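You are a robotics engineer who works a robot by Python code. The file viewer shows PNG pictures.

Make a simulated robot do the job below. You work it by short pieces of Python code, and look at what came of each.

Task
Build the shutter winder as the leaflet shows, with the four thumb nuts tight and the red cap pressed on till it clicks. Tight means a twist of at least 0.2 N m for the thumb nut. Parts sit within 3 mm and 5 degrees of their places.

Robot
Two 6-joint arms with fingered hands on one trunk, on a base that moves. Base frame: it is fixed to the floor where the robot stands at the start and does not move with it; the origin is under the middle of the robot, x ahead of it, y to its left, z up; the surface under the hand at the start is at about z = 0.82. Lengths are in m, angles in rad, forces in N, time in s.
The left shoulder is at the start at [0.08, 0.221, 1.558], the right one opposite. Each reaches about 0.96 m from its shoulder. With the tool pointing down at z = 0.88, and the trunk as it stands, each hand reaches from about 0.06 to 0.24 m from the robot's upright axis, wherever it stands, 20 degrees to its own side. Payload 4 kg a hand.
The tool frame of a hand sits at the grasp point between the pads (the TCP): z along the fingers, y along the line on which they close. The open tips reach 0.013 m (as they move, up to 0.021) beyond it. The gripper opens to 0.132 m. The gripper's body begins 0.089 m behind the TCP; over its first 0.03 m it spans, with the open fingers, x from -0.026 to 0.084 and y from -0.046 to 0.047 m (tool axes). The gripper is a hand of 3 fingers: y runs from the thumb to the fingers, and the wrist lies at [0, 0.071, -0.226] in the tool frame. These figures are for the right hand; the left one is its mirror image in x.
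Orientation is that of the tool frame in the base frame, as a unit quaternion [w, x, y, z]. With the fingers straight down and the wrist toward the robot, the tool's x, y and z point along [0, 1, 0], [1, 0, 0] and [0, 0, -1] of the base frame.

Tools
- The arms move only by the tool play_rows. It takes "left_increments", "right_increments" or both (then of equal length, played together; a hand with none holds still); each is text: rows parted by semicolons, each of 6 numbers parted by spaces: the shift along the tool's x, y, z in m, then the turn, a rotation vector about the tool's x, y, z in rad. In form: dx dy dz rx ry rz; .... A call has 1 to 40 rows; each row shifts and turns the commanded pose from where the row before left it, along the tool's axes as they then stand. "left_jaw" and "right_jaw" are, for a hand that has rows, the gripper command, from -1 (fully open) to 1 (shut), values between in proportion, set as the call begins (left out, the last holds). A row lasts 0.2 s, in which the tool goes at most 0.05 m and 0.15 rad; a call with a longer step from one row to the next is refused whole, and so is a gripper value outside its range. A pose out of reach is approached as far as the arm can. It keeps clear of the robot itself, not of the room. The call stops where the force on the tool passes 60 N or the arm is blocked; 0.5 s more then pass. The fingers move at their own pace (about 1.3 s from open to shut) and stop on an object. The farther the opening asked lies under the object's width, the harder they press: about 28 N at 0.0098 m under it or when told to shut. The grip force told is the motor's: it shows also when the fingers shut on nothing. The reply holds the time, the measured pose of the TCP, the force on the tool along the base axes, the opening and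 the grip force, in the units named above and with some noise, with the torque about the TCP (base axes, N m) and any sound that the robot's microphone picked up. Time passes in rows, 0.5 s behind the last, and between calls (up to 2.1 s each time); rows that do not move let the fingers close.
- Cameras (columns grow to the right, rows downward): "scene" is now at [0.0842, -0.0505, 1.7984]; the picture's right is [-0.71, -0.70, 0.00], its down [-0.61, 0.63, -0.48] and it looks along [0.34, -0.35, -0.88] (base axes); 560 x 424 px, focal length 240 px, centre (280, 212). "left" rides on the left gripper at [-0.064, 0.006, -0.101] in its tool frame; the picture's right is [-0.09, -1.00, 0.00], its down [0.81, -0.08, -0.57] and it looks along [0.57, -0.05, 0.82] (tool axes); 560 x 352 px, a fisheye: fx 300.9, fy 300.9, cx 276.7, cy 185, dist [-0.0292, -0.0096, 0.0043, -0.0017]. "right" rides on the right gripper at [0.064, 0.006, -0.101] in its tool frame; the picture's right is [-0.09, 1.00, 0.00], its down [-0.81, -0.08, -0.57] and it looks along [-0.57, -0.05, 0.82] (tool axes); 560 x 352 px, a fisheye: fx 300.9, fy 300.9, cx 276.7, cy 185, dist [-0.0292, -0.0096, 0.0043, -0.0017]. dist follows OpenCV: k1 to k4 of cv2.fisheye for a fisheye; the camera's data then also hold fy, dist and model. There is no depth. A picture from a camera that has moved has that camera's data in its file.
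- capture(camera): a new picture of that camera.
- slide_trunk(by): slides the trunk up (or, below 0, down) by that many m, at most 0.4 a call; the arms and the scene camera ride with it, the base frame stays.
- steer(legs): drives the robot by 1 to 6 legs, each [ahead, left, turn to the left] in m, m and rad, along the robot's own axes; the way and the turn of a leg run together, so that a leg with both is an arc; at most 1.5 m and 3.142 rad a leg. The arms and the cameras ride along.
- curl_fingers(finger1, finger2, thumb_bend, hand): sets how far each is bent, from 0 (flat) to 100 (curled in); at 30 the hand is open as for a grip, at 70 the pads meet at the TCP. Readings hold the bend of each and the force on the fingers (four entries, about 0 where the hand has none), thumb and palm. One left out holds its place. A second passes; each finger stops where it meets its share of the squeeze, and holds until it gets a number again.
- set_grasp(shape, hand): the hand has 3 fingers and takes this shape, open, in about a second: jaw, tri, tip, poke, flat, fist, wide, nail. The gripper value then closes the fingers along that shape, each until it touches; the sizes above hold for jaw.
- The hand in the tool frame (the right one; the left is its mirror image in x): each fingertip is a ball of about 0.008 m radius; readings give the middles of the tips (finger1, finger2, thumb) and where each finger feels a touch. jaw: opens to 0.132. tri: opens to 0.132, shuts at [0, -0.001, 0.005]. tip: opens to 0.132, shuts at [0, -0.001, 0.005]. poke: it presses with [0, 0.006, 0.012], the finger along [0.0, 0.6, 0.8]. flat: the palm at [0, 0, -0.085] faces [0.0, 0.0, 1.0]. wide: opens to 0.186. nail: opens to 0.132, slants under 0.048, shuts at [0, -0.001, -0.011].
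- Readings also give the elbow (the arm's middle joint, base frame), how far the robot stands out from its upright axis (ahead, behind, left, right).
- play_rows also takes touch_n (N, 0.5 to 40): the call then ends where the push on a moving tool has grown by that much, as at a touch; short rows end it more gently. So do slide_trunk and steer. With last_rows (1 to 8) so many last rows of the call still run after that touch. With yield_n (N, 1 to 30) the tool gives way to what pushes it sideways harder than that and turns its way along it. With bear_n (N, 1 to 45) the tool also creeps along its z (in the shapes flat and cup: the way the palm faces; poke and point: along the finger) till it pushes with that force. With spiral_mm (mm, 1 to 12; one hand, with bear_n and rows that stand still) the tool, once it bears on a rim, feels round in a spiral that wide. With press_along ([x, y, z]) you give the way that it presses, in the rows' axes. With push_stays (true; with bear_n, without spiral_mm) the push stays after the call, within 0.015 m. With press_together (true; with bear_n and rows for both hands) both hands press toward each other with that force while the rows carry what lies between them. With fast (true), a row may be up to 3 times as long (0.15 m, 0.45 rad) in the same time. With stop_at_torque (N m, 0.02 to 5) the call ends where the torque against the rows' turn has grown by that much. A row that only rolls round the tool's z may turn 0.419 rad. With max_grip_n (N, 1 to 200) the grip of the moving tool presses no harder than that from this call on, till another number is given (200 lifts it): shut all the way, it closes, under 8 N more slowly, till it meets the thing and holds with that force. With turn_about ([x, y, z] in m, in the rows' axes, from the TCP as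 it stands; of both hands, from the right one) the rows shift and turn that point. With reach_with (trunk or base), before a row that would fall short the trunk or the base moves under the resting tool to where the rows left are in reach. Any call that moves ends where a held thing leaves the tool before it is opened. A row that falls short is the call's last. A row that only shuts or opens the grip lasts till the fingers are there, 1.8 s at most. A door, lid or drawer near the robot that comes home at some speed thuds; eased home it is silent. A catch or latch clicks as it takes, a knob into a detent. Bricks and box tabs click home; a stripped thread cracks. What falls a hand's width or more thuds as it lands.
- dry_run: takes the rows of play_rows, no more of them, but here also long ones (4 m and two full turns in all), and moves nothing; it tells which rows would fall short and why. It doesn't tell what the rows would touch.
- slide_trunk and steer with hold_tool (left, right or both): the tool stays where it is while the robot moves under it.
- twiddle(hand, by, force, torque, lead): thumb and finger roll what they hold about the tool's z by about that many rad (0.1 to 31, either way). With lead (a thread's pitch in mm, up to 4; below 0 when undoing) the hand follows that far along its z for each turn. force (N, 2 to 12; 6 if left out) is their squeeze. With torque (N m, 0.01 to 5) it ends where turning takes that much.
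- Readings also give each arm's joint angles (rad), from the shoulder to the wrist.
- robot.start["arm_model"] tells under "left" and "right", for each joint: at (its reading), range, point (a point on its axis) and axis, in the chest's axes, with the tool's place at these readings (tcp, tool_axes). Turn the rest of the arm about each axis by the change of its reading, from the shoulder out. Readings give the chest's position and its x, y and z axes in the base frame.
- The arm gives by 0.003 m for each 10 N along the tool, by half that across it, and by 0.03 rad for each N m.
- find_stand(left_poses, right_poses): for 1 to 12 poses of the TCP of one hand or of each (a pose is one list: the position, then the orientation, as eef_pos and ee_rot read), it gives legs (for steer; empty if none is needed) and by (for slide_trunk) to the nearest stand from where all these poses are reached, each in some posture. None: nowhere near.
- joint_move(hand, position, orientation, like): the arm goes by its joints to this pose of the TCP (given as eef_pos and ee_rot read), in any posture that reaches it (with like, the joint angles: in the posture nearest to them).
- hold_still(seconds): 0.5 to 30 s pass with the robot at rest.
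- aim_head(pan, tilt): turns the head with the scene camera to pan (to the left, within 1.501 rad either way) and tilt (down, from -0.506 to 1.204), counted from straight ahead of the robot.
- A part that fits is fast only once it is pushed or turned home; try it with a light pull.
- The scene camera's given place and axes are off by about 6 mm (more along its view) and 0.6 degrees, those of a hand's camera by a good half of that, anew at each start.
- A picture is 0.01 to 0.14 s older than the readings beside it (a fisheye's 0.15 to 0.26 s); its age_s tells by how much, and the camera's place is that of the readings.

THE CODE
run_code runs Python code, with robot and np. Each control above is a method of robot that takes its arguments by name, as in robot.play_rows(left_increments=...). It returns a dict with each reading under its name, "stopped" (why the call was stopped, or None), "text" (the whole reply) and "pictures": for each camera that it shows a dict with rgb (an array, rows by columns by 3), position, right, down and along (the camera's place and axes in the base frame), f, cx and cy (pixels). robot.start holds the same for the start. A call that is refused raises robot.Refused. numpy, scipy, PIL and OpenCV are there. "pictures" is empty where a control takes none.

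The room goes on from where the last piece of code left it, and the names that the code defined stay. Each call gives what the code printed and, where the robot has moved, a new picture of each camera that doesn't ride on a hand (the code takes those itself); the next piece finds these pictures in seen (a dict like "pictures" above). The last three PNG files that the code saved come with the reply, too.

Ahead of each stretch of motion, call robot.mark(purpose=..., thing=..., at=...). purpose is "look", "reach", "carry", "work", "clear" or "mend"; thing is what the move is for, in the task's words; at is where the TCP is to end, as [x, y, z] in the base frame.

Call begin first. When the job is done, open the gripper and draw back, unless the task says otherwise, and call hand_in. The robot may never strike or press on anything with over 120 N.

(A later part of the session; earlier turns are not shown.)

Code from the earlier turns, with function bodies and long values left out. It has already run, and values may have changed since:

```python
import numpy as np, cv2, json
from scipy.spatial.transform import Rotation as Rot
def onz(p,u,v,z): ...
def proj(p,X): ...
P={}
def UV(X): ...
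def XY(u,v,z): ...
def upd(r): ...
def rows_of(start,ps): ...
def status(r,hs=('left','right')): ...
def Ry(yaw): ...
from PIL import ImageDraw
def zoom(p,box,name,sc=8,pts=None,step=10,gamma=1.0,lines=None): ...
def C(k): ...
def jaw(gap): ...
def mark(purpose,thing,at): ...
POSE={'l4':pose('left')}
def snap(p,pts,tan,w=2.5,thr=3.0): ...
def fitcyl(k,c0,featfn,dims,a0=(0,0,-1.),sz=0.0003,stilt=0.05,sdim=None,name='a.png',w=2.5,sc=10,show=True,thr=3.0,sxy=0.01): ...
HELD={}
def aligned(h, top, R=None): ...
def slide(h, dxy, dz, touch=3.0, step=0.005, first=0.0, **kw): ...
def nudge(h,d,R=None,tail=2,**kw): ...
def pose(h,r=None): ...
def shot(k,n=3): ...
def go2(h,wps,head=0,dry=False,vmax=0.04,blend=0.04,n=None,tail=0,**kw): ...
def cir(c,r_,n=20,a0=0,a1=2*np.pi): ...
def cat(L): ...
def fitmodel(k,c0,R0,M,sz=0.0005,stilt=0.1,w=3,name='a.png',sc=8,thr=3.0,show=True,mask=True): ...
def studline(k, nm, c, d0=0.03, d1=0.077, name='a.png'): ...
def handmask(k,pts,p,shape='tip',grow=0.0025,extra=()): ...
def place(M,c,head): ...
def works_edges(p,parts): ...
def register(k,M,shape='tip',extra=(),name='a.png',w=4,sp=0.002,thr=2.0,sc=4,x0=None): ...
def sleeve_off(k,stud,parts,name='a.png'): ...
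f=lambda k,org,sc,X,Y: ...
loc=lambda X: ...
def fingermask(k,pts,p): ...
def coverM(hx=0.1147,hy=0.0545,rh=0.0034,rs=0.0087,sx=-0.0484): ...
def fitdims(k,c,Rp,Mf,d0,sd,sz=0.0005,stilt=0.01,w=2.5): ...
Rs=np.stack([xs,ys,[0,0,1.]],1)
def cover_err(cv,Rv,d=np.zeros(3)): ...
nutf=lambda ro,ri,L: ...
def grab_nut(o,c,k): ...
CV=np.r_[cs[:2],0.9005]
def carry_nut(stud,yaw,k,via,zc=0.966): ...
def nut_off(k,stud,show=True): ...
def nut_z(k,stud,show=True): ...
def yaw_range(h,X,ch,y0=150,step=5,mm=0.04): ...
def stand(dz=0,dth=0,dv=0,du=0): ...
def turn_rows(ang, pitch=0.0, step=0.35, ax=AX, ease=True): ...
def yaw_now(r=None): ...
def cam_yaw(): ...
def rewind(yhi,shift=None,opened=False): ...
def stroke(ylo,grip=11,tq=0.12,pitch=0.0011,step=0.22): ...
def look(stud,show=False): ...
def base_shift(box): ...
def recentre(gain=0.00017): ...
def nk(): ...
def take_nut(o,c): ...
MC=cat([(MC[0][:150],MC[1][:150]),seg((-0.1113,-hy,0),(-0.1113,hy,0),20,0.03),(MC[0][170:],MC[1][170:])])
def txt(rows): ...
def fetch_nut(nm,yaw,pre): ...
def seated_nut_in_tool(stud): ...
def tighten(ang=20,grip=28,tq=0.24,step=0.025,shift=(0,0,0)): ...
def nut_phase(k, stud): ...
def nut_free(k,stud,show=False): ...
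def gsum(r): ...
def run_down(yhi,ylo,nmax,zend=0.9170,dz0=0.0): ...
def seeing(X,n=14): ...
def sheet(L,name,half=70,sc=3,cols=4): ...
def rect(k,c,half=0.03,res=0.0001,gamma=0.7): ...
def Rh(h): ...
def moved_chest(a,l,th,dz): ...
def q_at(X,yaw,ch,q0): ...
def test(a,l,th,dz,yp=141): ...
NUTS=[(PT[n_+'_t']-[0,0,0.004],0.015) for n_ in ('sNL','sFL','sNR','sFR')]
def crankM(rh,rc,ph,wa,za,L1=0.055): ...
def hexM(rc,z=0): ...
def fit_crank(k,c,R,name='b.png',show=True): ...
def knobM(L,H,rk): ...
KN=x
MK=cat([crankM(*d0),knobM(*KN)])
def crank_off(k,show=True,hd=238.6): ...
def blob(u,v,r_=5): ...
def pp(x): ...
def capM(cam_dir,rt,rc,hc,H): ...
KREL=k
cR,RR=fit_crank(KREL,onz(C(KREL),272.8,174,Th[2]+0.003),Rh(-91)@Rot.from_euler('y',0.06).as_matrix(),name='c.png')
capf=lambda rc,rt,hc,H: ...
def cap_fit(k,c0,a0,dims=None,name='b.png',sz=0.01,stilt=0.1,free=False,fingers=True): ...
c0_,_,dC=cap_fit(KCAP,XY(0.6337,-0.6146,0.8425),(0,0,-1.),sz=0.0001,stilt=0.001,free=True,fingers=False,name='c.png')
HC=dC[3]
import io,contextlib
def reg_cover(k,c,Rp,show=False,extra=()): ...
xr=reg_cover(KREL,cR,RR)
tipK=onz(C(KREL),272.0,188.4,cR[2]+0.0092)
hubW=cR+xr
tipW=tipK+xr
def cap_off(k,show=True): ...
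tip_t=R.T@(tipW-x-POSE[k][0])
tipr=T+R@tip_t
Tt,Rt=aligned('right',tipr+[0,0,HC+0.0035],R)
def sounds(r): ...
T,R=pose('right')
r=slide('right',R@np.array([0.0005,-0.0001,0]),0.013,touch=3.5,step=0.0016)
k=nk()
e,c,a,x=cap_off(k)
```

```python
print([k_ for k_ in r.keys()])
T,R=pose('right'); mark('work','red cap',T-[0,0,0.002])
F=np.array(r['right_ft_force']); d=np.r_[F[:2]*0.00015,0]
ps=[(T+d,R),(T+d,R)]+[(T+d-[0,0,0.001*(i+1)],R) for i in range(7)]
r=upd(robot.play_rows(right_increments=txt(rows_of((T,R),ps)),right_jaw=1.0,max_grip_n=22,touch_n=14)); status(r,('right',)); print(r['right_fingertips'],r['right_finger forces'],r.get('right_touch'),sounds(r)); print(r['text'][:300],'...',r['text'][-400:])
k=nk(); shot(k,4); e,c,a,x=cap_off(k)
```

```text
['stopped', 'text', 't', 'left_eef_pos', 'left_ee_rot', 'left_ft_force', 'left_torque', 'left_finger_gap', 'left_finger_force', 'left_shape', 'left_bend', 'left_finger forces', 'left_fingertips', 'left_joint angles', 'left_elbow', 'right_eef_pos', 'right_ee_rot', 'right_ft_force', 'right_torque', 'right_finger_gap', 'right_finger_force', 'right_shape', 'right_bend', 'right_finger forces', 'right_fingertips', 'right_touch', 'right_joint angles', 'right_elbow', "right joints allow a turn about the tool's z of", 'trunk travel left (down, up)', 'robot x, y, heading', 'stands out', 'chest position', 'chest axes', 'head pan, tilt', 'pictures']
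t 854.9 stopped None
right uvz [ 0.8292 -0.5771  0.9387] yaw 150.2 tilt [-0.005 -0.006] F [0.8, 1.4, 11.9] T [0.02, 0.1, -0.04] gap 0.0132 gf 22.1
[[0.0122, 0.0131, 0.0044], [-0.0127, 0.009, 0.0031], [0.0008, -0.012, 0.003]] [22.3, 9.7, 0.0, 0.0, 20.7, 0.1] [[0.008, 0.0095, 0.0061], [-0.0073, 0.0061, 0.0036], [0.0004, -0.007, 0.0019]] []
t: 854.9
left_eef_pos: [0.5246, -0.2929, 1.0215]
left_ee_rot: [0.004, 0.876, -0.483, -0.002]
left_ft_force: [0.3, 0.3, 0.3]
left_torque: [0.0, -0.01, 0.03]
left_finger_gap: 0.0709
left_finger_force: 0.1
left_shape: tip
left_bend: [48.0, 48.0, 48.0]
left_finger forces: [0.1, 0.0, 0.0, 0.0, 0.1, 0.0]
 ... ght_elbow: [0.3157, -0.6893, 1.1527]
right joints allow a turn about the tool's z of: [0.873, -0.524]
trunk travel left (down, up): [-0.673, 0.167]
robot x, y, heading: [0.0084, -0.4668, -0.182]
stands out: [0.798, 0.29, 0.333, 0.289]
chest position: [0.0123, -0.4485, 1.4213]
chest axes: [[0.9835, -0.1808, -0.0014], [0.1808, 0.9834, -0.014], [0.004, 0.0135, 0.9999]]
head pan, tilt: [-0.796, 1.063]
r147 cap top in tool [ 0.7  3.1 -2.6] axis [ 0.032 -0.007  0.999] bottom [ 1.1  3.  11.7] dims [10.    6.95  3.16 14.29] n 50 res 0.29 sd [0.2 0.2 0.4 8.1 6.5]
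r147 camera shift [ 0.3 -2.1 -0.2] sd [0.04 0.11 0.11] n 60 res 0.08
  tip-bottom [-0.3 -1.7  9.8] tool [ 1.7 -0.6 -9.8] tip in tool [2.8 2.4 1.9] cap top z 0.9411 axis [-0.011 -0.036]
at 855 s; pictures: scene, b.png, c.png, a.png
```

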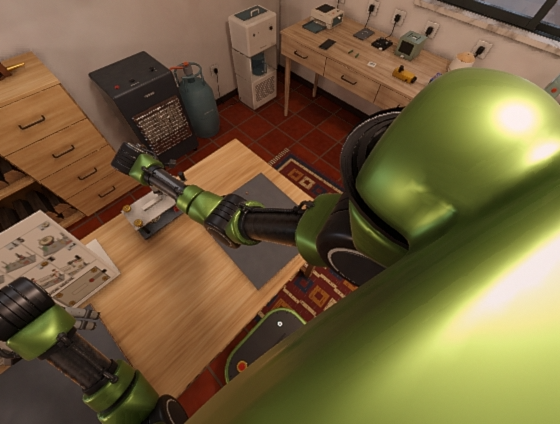

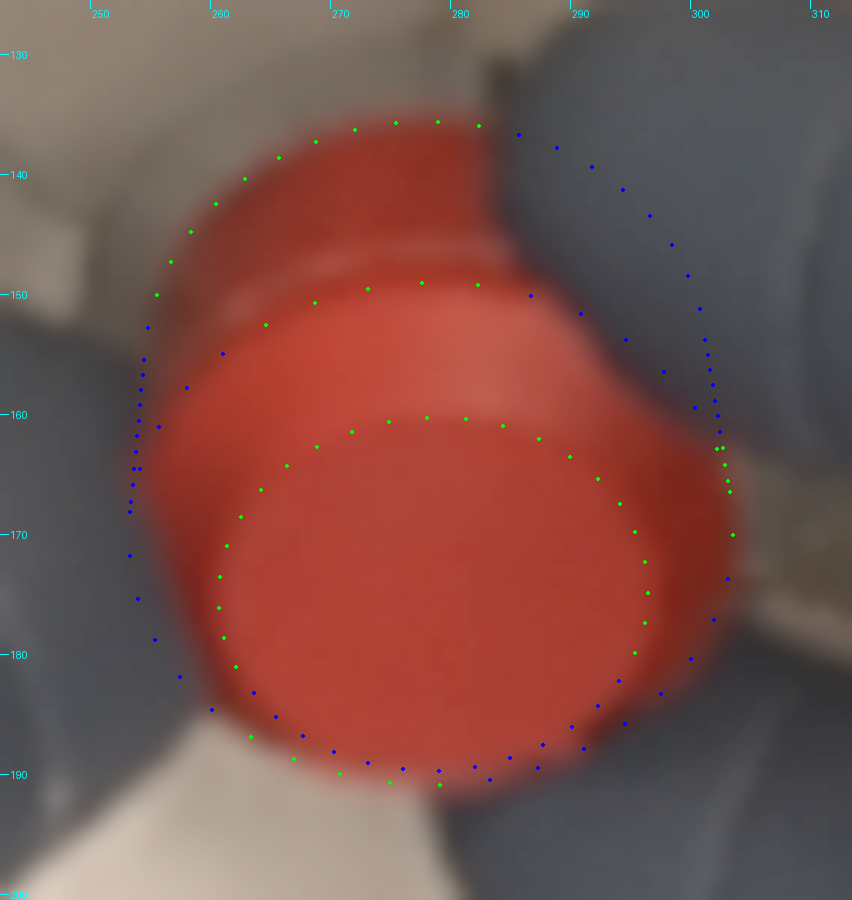

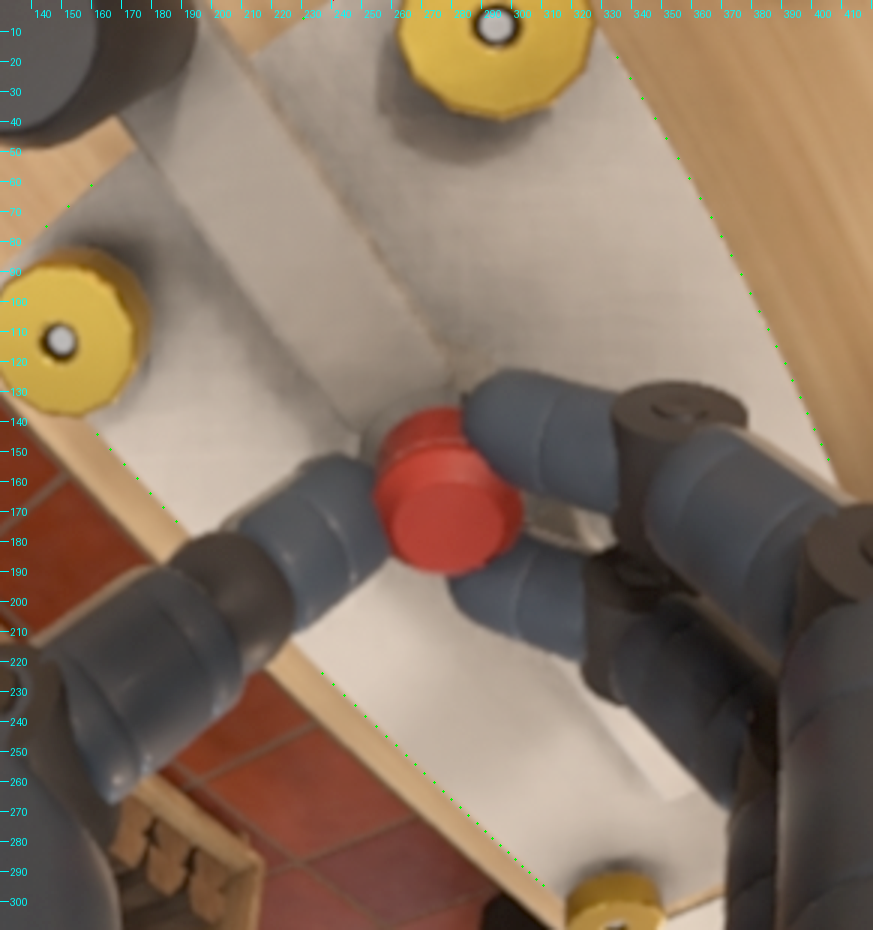

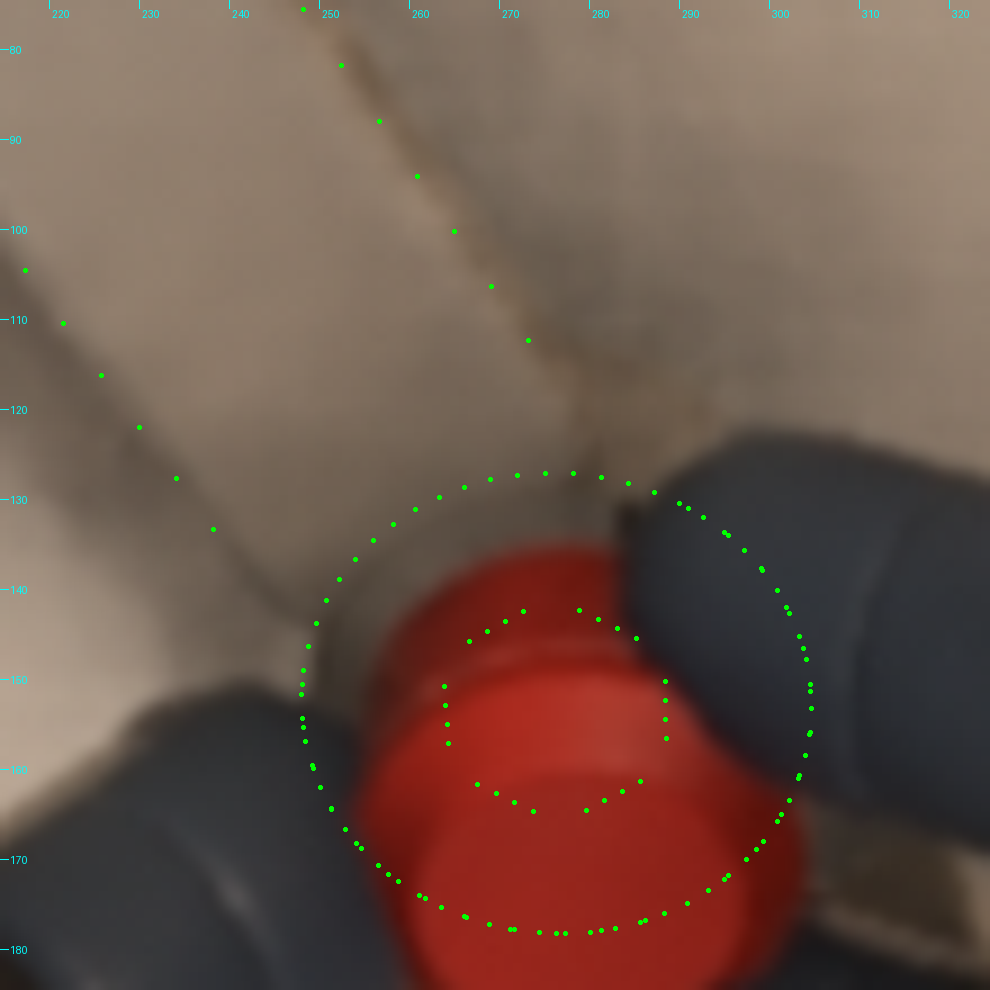

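```python
T0=pose('right')[0]
r=upd(robot.play_rows(right_increments=txt([np.array([0,0,-0.003,0,0,0]),np.array([0,0,-0.0025,0,0,0])]+[np.zeros(6)]*3))); status(r,('right',)); print(r['right_mean force'],UV(pose('right')[0]-T0)*1000,r['right_fingertips'],r['right_finger forces'],sounds(r))
k=nk(); shot(k,4); e,c,a,x=cap_off(k)
```

```text
t 856.0 stopped None
right uvz [ 0.8289 -0.5774  0.939 ] yaw 150.2 tilt [-0.008 -0.006] F [1.3, 0.2, 3.6] T [0.02, -0.01, 0.05] gap 0.0132 gf 21.9
[0.67, 0.51, 4.76] [-0.3418 -0.3649  0.3   ] [[0.0122, 0.0131, 0.0044], [-0.0127, 0.009, 0.0031], [0.0008, -0.012, 0.003]] [16.7, 9.1, 0.0, 0.0, 20.4, 0.1] []
r148 cap top in tool [ 0.7  3.  -2.5] axis [0.032 0.004 0.999] bottom [ 1.1  3.  11.8] dims [10.    6.95  3.16 14.29] n 50 res 0.20 sd [0.1 0.1 0.3 7.5 5.9]
r148 camera shift [ 0.1 -2.3 -0.4] sd [0.05 0.13 0.12] n 60 res 0.11
  tip-bottom [ 0.3 -1.3  9.8] tool [ 1.  -0.9 -9.8] tip in tool [2.1 2.2 2. ] cap top z 0.9411 axis [-0.022 -0.031]
at 856 s; pictures: scene, b.png, c.png, a.png
```

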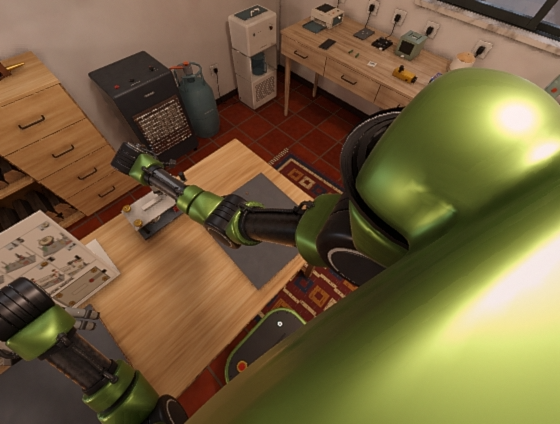

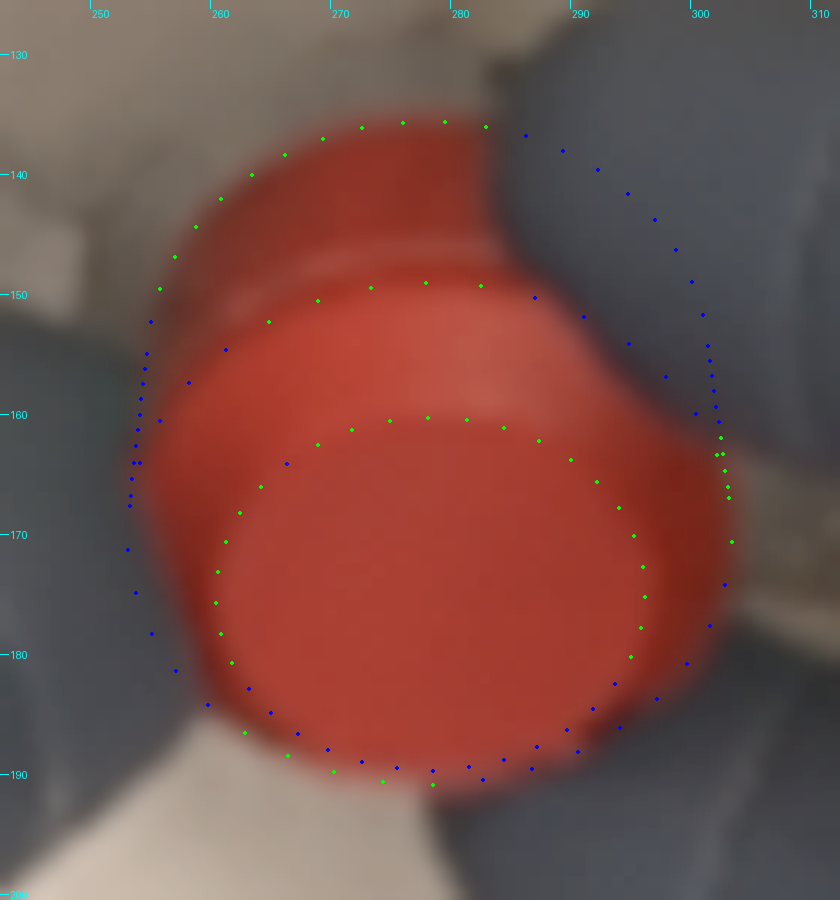

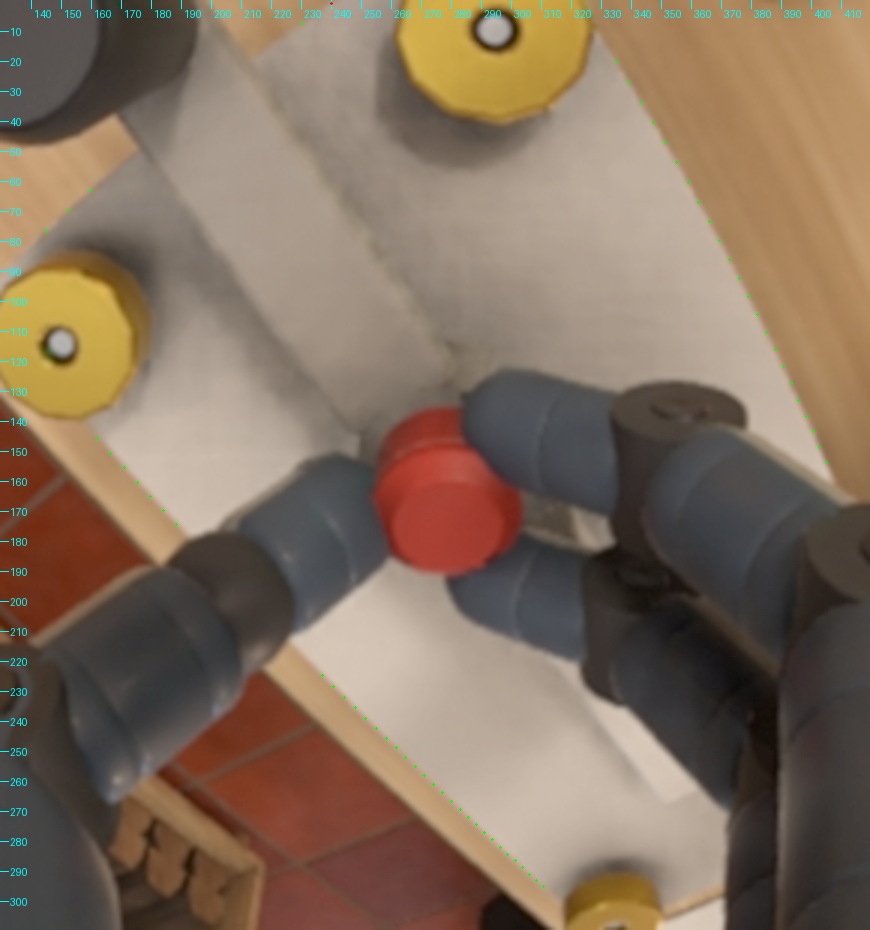

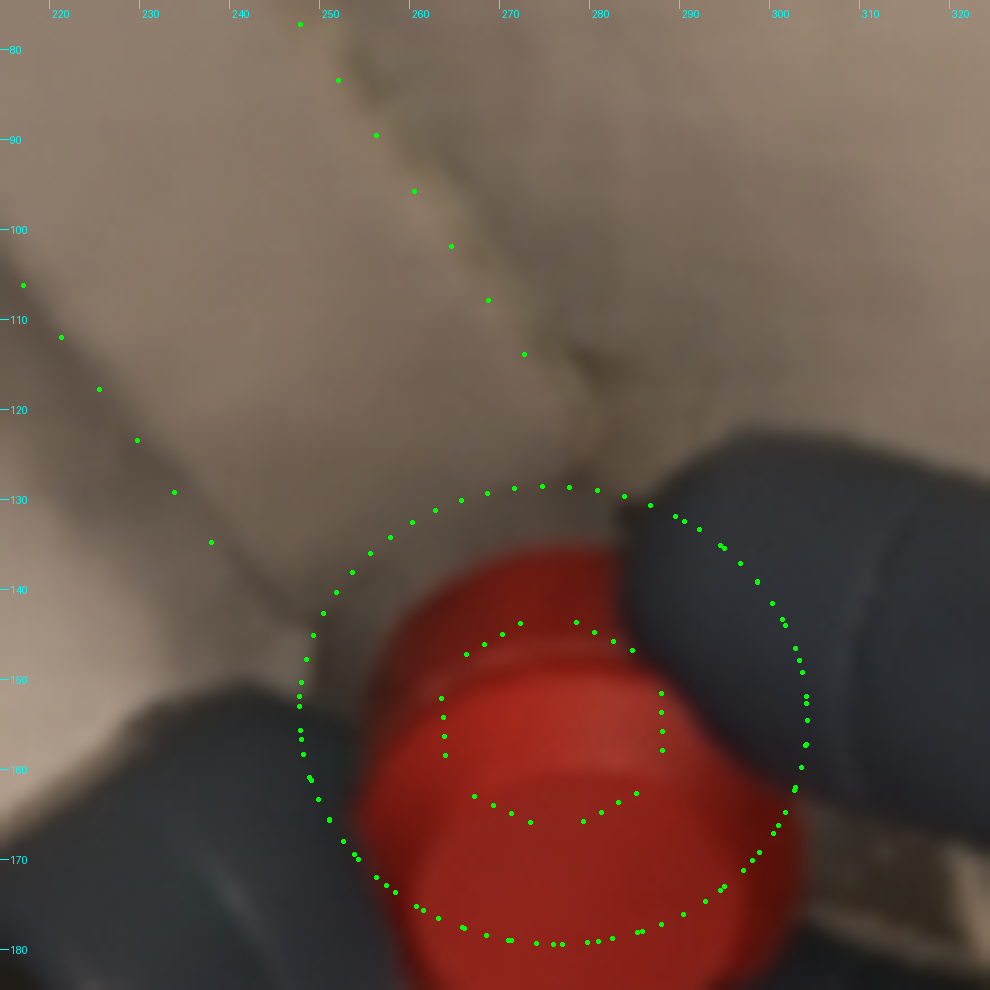

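```python
r=upd(robot.play_rows(right_increments=txt([np.array([0,0,-0.003,0,0,0])]))); print(r['right_ft_force'],r['right_eef_pos'])
r=upd(robot.play_rows(right_increments=txt([np.zeros(6)]),right_jaw=jaw(0.030))); status(r,('right',)); print(r['right_fingertips'],r['right_finger forces'],sounds(r))
assert max(r['right_finger forces'])<2
k=nk(); shot(k,4); T,R=POSE[k]; KOP=k
c,a,_=cap_fit(k,T+R@np.array([0.001,0.003,-0.001]),(0,0,-1.),fingers=False); x=reg_cover(k,hubW,RR); print('cap top',UV(c+x),UV(a))
zoom(P[k],(180,90,380,250),'a.png',5,gamma=0.8)
```

```text
[1.4, 0.0, -0.2] [0.7159, -0.7143, 0.9396]
t 858.1 stopped None
right uvz [ 0.8282 -0.5788  0.9393] yaw 150.2 tilt [-0.008 -0.006] F [0.5, 0.9, -0.4] T [0.02, -0.01, 0.0] gap 0.0301 gf 0.1
[[0.0127, 0.0227, 0.0054], [-0.0118, 0.0235, 0.0056], [-0.0003, -0.0237, 0.0044]] [0.1, 0.1, 0.0, 0.0, 0.0, 0.0] []
r149 cap top in tool [-0.8  1.2 -1.1] axis [-0.005  0.023  1.   ] bottom [-0.9  1.6 13.2] dims [10.    6.95  3.16 14.29] n 92 res 0.27 sd [0.1 0.1 0.2 5.7 5.1]
r149 camera shift [-0.1 -1.3  0.7] sd [0.05 0.12 0.11] n 61 res 0.1
cap top [ 0.8275 -0.5788  0.941 ] [-0.0233  0.0079 -0.9997]
at 858 s; pictures: scene, b.png, a.png
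```

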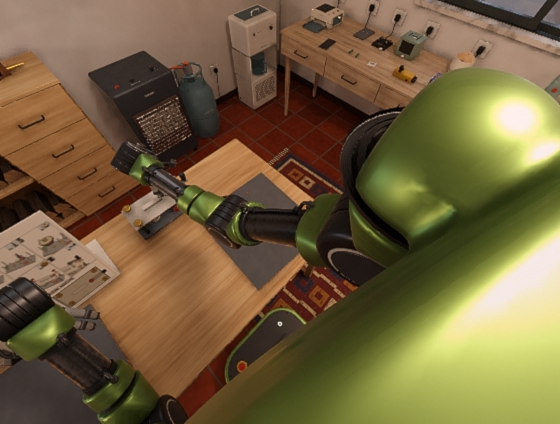

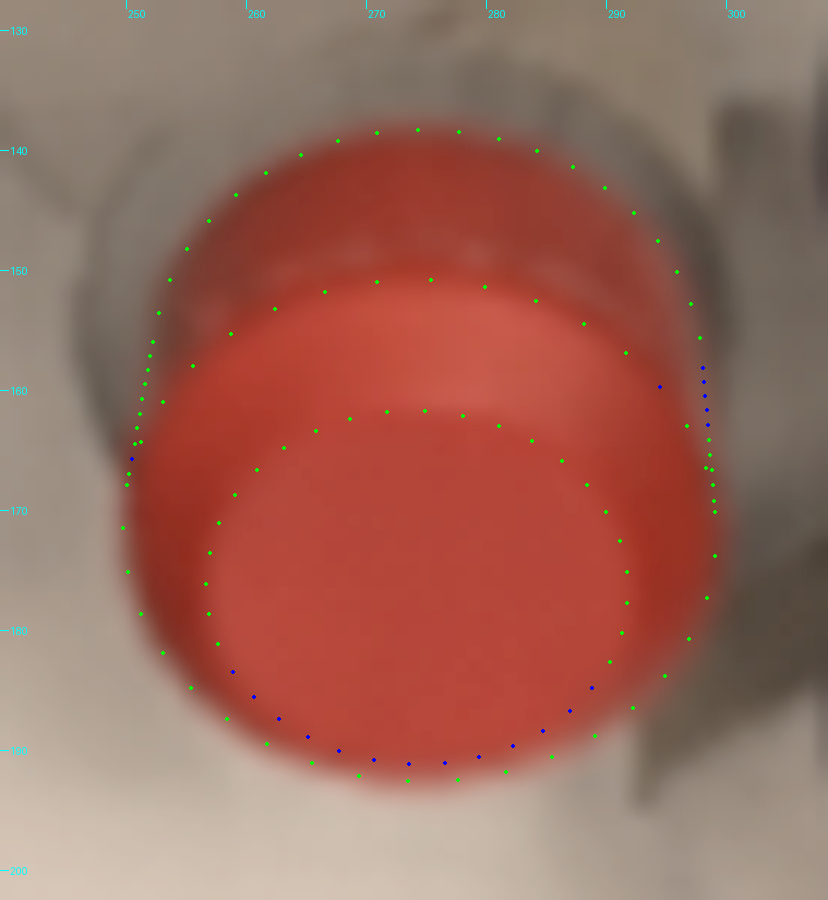

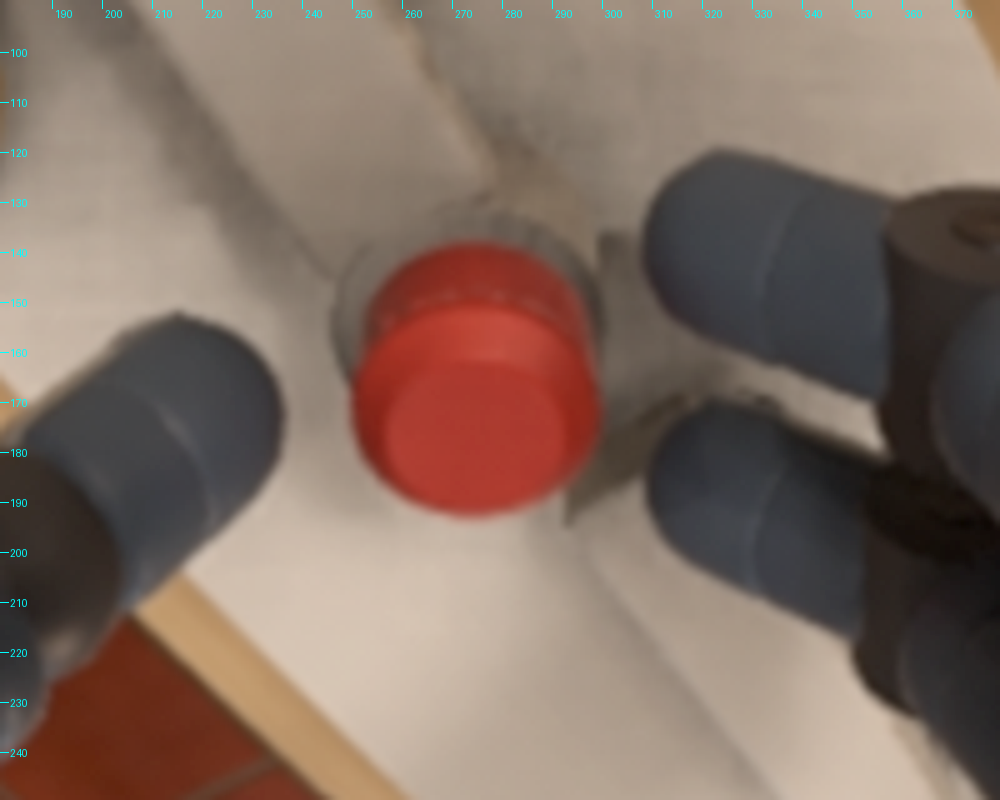

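```python
T,R=pose('right'); capw=T+R@np.array([-0.0020,0.0012,-0.0011]); R2=Ry(150)
Tp=capw-R2@np.array([-0.0003,-0.0247,0.0143])
mark('work','red cap',Tp)
wps=[(np.r_[T[:2],Tp[2]+0.006],R2),(Tp+[0,0,0.006],R2),(Tp+[0,0,0.003],R2)]
r=go2('right',wps,vmax=0.012,blend=0.006,tail=1)
k=nk(); shot(k,3); T,R=POSE[k]; x=reg_cover(k,hubW,RR); print('cap top in tool',R.T@(XY(0.8275,-0.5788,0.941)-x-T)*1000,r['right_fingertips'])
zoom(P[k],(140,90,340,250),'a.png',5,gamma=0.8)
```

```text
t 859.7 stopped None
right uvz [ 0.806  -0.5641  0.9584] yaw 150.2 tilt [-0.    -0.003] F [-0.1, -0.4, -0.2] T [-0.01, 0.0, 0.01] gap 0.029 gf 0.1
  err mm [-0.6  0.2  0.7] maxerr 0.0000 minmargin 0.62(end 0.63) elbow zmin 1.146 qend [-0.23  0.64  0.    1.16 -0.46 -1.28 -2.37]
r150 camera shift [ 2.1  9.5 -7.6] sd [0.1  0.3  0.13] n 62 res 0.15
cap top in tool [ 11.283  -28.8374   9.8253] [[0.012, 0.023, 0.0062], [-0.0118, 0.0235, 0.0056], [-0.0003, -0.0237, 0.0044]]
at 860 s; pictures: scene, a.png
```

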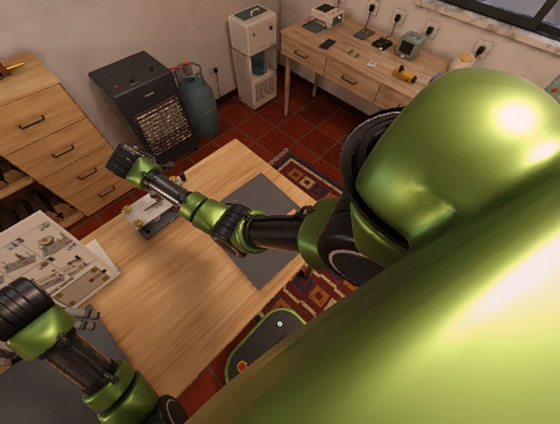

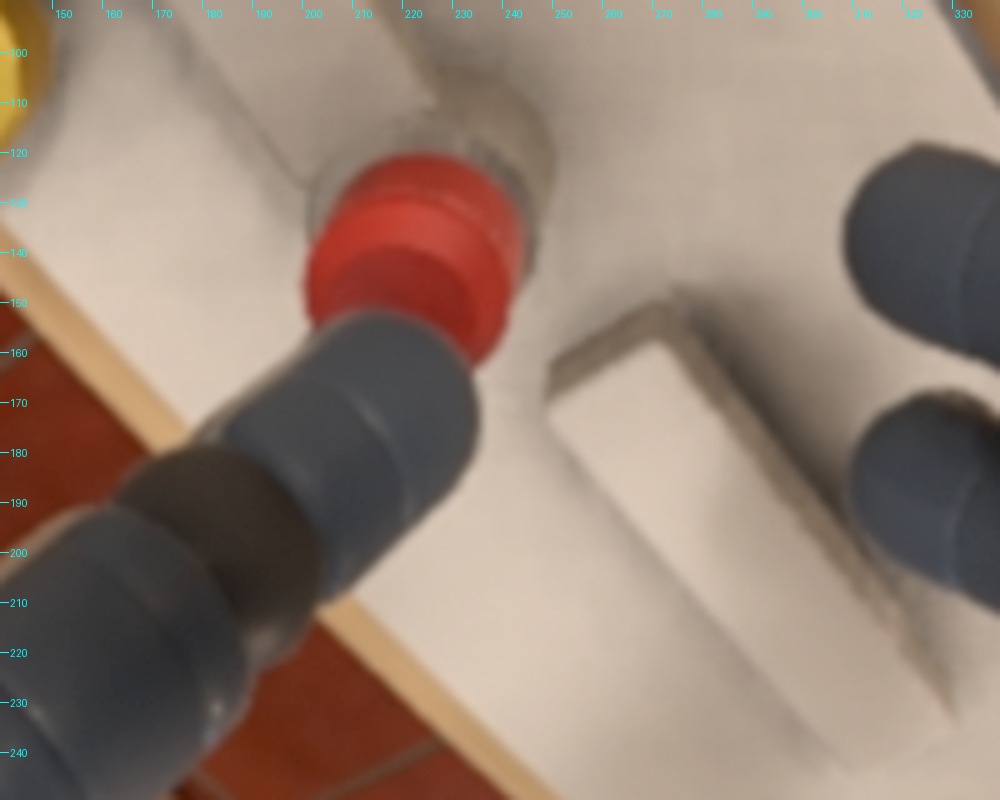

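```python
c,a,_=fitcyl(k,onz(C(k),217.5,153,0.941),lambda rc,rt,hc,H:[('near',0,rt),('near',hc,rc),('near',H,rc),('side',hc+0.001,H-0.001,rc)],dC,sz=0.001,stilt=0.005,w=3,name='b.png',thr=1.5,sc=12)
o=R.T@(c-T); print('cap top in tool',o*1000)
dx,dy=o[0]-0.0012+0.0003,o[1]+0.0245
assert abs(dx)<0.003 and abs(dy)<0.003
rows=[np.array([dx,dy,0.001,0,0,0])]+[np.array([0,0,0.002,0,0,0])]*12
T0=pose('right')[0]
r=upd(robot.play_rows(right_increments=txt(rows),touch_n=22)); status(r,('right',)); print(UV(pose('right')[0]-T0)*1000,r['right_fingertips'],r['right_finger forces'],r.get('right_touch'),sounds(r))
k=nk(); shot(k,3); zoom(P[k],(140,90,340,250),'a.png',5,gamma=0.8)
```

```text
fit top [ 0.8252 -0.5776  0.9406] axis [0.    0.001] dims [10.    6.95  3.16 14.29] n 66 rms 0.26
cap top in tool [  2.0871 -23.2825  17.8197]
t 862.4 stopped stopped in row 11 (right hand): the force on the tool changed by as much as was asked; the commanded pose now lies on the row's line, as far along as the tool got
right uvz [ 0.8082 -0.563   0.9576] yaw 150.1 tilt [ 0.025 -0.014] F [-2.1, 1.4, 5.7] T [-0.1, -0.06, 0.02] gap 0.0278 gf 0.0
  > heard: snap
[ 2.242   1.1061 -0.8   ] [[0.012, 0.023, 0.0062], [-0.0118, 0.0235, 0.0056], [-0.0004, -0.0247, 0.0051]] [0.0, 0.0, 0.0, 0.0, 5.5, 0.0] [None, None, [0.0022, -0.0261, 0.0148]] ['heard: snap']
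at 863 s; pictures: scene, b.png, a.png
```

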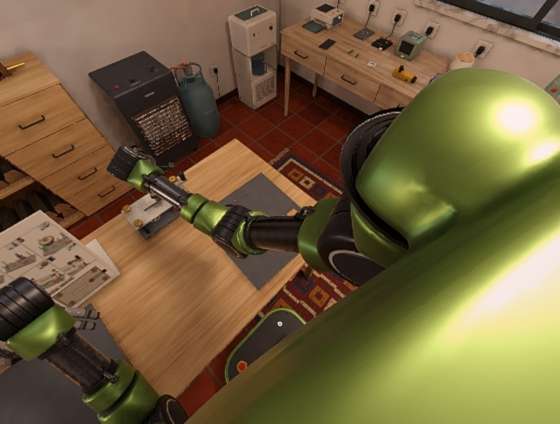

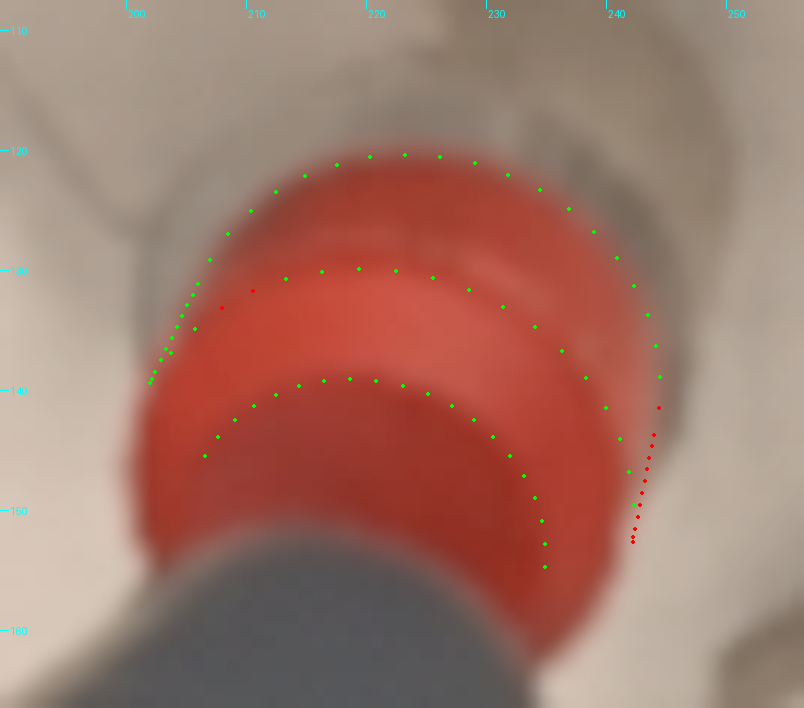

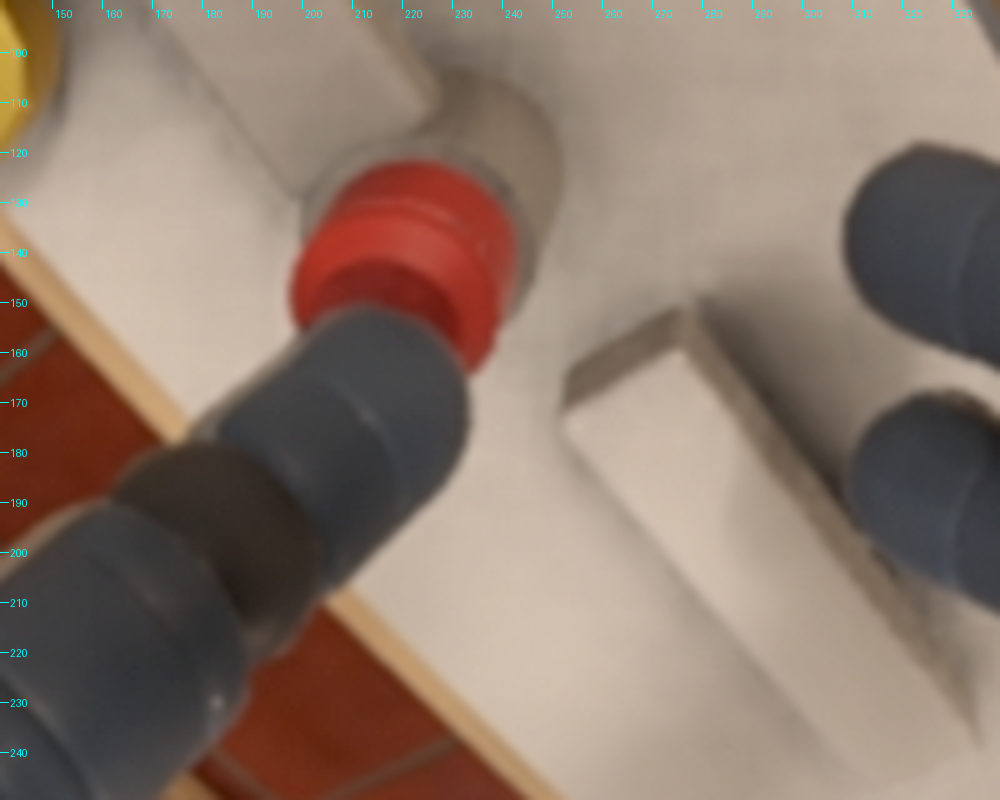

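```python
T,R=pose('right'); R2=Ry(150); Tg=capw-R2@np.array([0,0.003,-0.0003])
mark('work','red cap',Tg)
wps=[(np.r_[T[:2],0.963],R2),(np.r_[Tg[:2],0.963],R2),(Tg+[0,0,0.001],R2)]
r=go2('right',wps,vmax=0.012,blend=0.005,tail=3); print(r['right_finger forces'],sounds(r))
k=nk(); shot(k,4); T,R=POSE[k]; KP0=k
c,a,_=cap_fit(k,T+R@np.array([0.001,0.003,0.0007]),(0,0,-1.),fingers=False); x=reg_cover(k,hubW,RR); print('cap top',UV(c+x),UV(a)); o=R.T@(c-T)
zoom(P[k],(0,0,560,352),'a.png',2,gamma=0.8)
```

```text
t 864.7 stopped None
right uvz [ 0.8305 -0.579   0.9368] yaw 150.3 tilt [-0.007  0.003] F [0.3, -0.2, -0.7] T [-0.03, -0.01, -0.04] gap 0.0297 gf 0.0
  err mm [-0.3 -1.  -4.3] maxerr 0.0000 minmargin 0.63(end 0.66) elbow zmin 1.147 qend [-0.2   0.71  0.    0.98 -0.47 -1.17 -2.35]
[0.0, 0.1, 0.0, 0.1, 0.0, 0.1] []
r152 cap top in tool [-3.4  3.6  5.3] axis [ 0.226 -0.177  0.958] bottom [-0.2  1.1 19. ] dims [10.    6.95  3.16 14.29] n 64 res 0.36 sd [ 0.2  0.2  0.6  7.7 10.3]
r152 camera shift [ 0.4 -1.5  0.5] sd [0.04 0.11 0.1 ] n 57 res 0.05
cap top [ 0.8293 -0.5757  0.932 ] [ 0.036  -0.2812 -0.959 ]
at 865 s; pictures: scene, b.png, a.png
```

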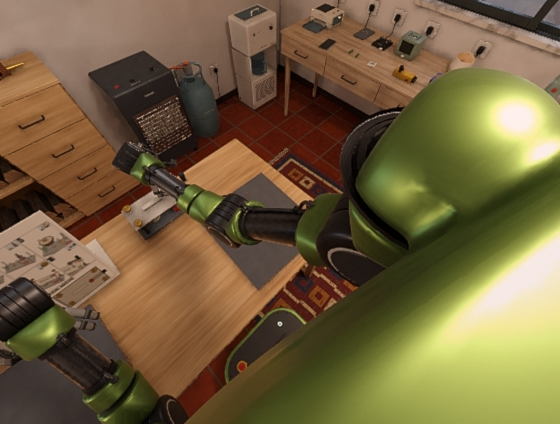

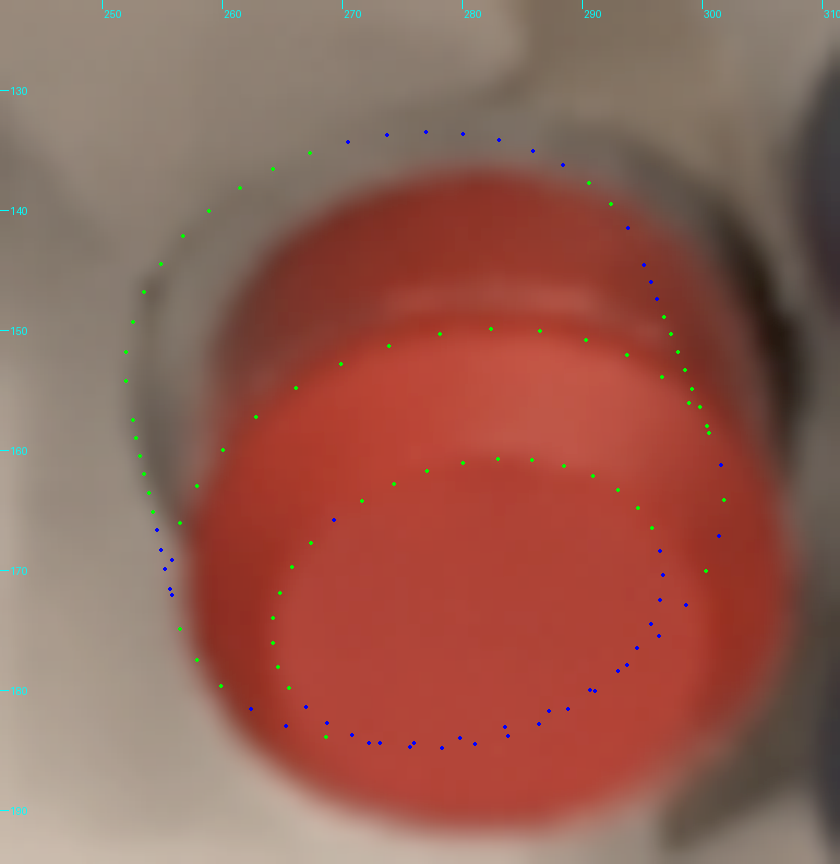

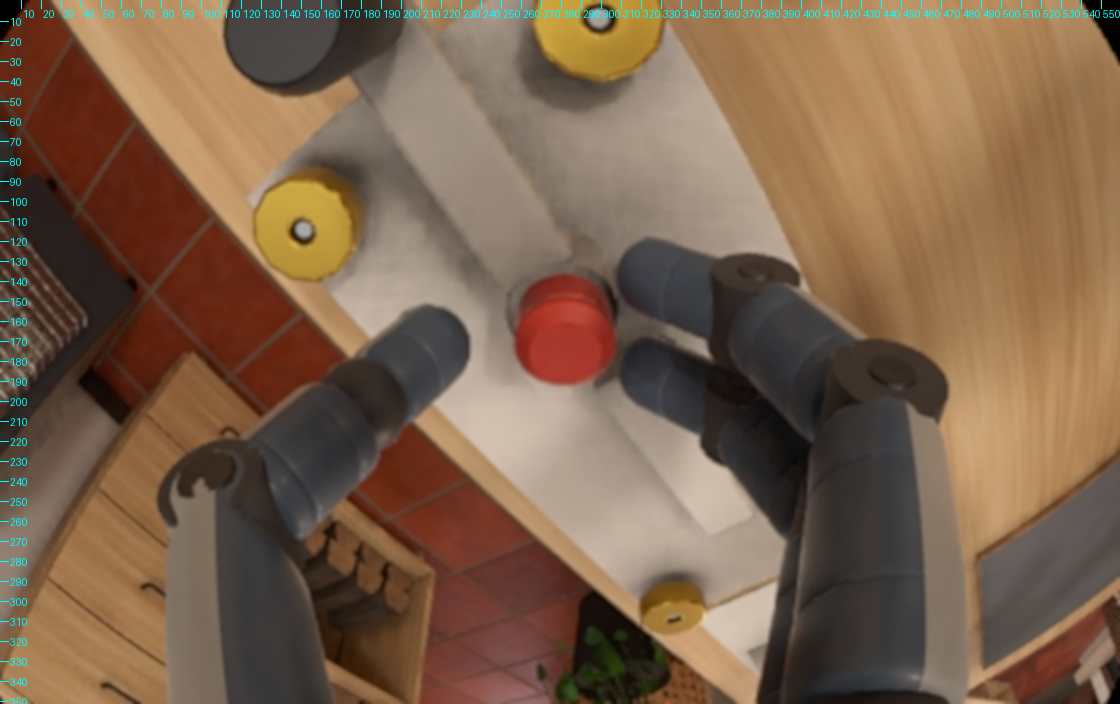

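```python
c,a,_=cap_fit(k,onz(C(k),282.5,176,0.9405),(0,0,-1.),fingers=False); print('cap top',UV(c+x),UV(a)); o=R.T@(c-T)
MKfull=MK
n_h=24+24  # hub circle and hexagon are under the cap now
def fit_arm(k,c0,R0,name='c.png'):
    M=cat([cir((0,0,0),0.012,20,-2.2,1.3),(MKfull[0][n_h:],MKfull[1][n_h:])]); best=None; p=C(k)
    for dp in (0,0.02,0.04,0.06):
        for dy in (-2,0,2):
            with contextlib.redirect_stdout(io.StringIO()):
                c2,R2=fitmodel(k,c0,Rh(-91+dy)@Rot.from_euler('y',dp).as_matrix(),M,sz=0.002,stilt=0.1,w=4,show=False,thr=1.5)
            pts=c2+M[0]@R2.T; E,nr,ok=snap(p,pts,M[1]@R2.T,1.25,1.5); res=np.abs(((proj(p,pts)-E)*nr).sum(1)); sc_=(ok&(res<0.5)).sum()
            if best is None or sc_>best[0]: best=(sc_,c2,R2)
    c2,R2=fitmodel(k,best[1],best[2],M,sz=0.002,stilt=0.1,w=1.5,name=name,sc=6,thr=1.5); print('tilt deg %.1f'%np.degrees(np.arccos(R2[2,2]))); return c2,R2
c2,R2c=fit_arm(k,c+a*HC,None)
```

```text
r152 cap top in tool [ 0.4  4.4 -3.2] axis [0.017 0.021 1.   ] bottom [ 0.7  4.7 11.1] dims [10.    6.95  3.16 14.29] n 85 res 0.31 sd [0.1 0.1 0.2 5.8 5.9]
cap top [ 0.8268 -0.5787  0.9406] [-0.0322 -0.001  -0.9995]
fit [ 0.826  -0.5783  0.9259] heading -94.4 up [ 0.014 -0.02 ] n 55 res 0.25
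tilt deg 1.4
at 865 s; pictures: b.png, c.png
```

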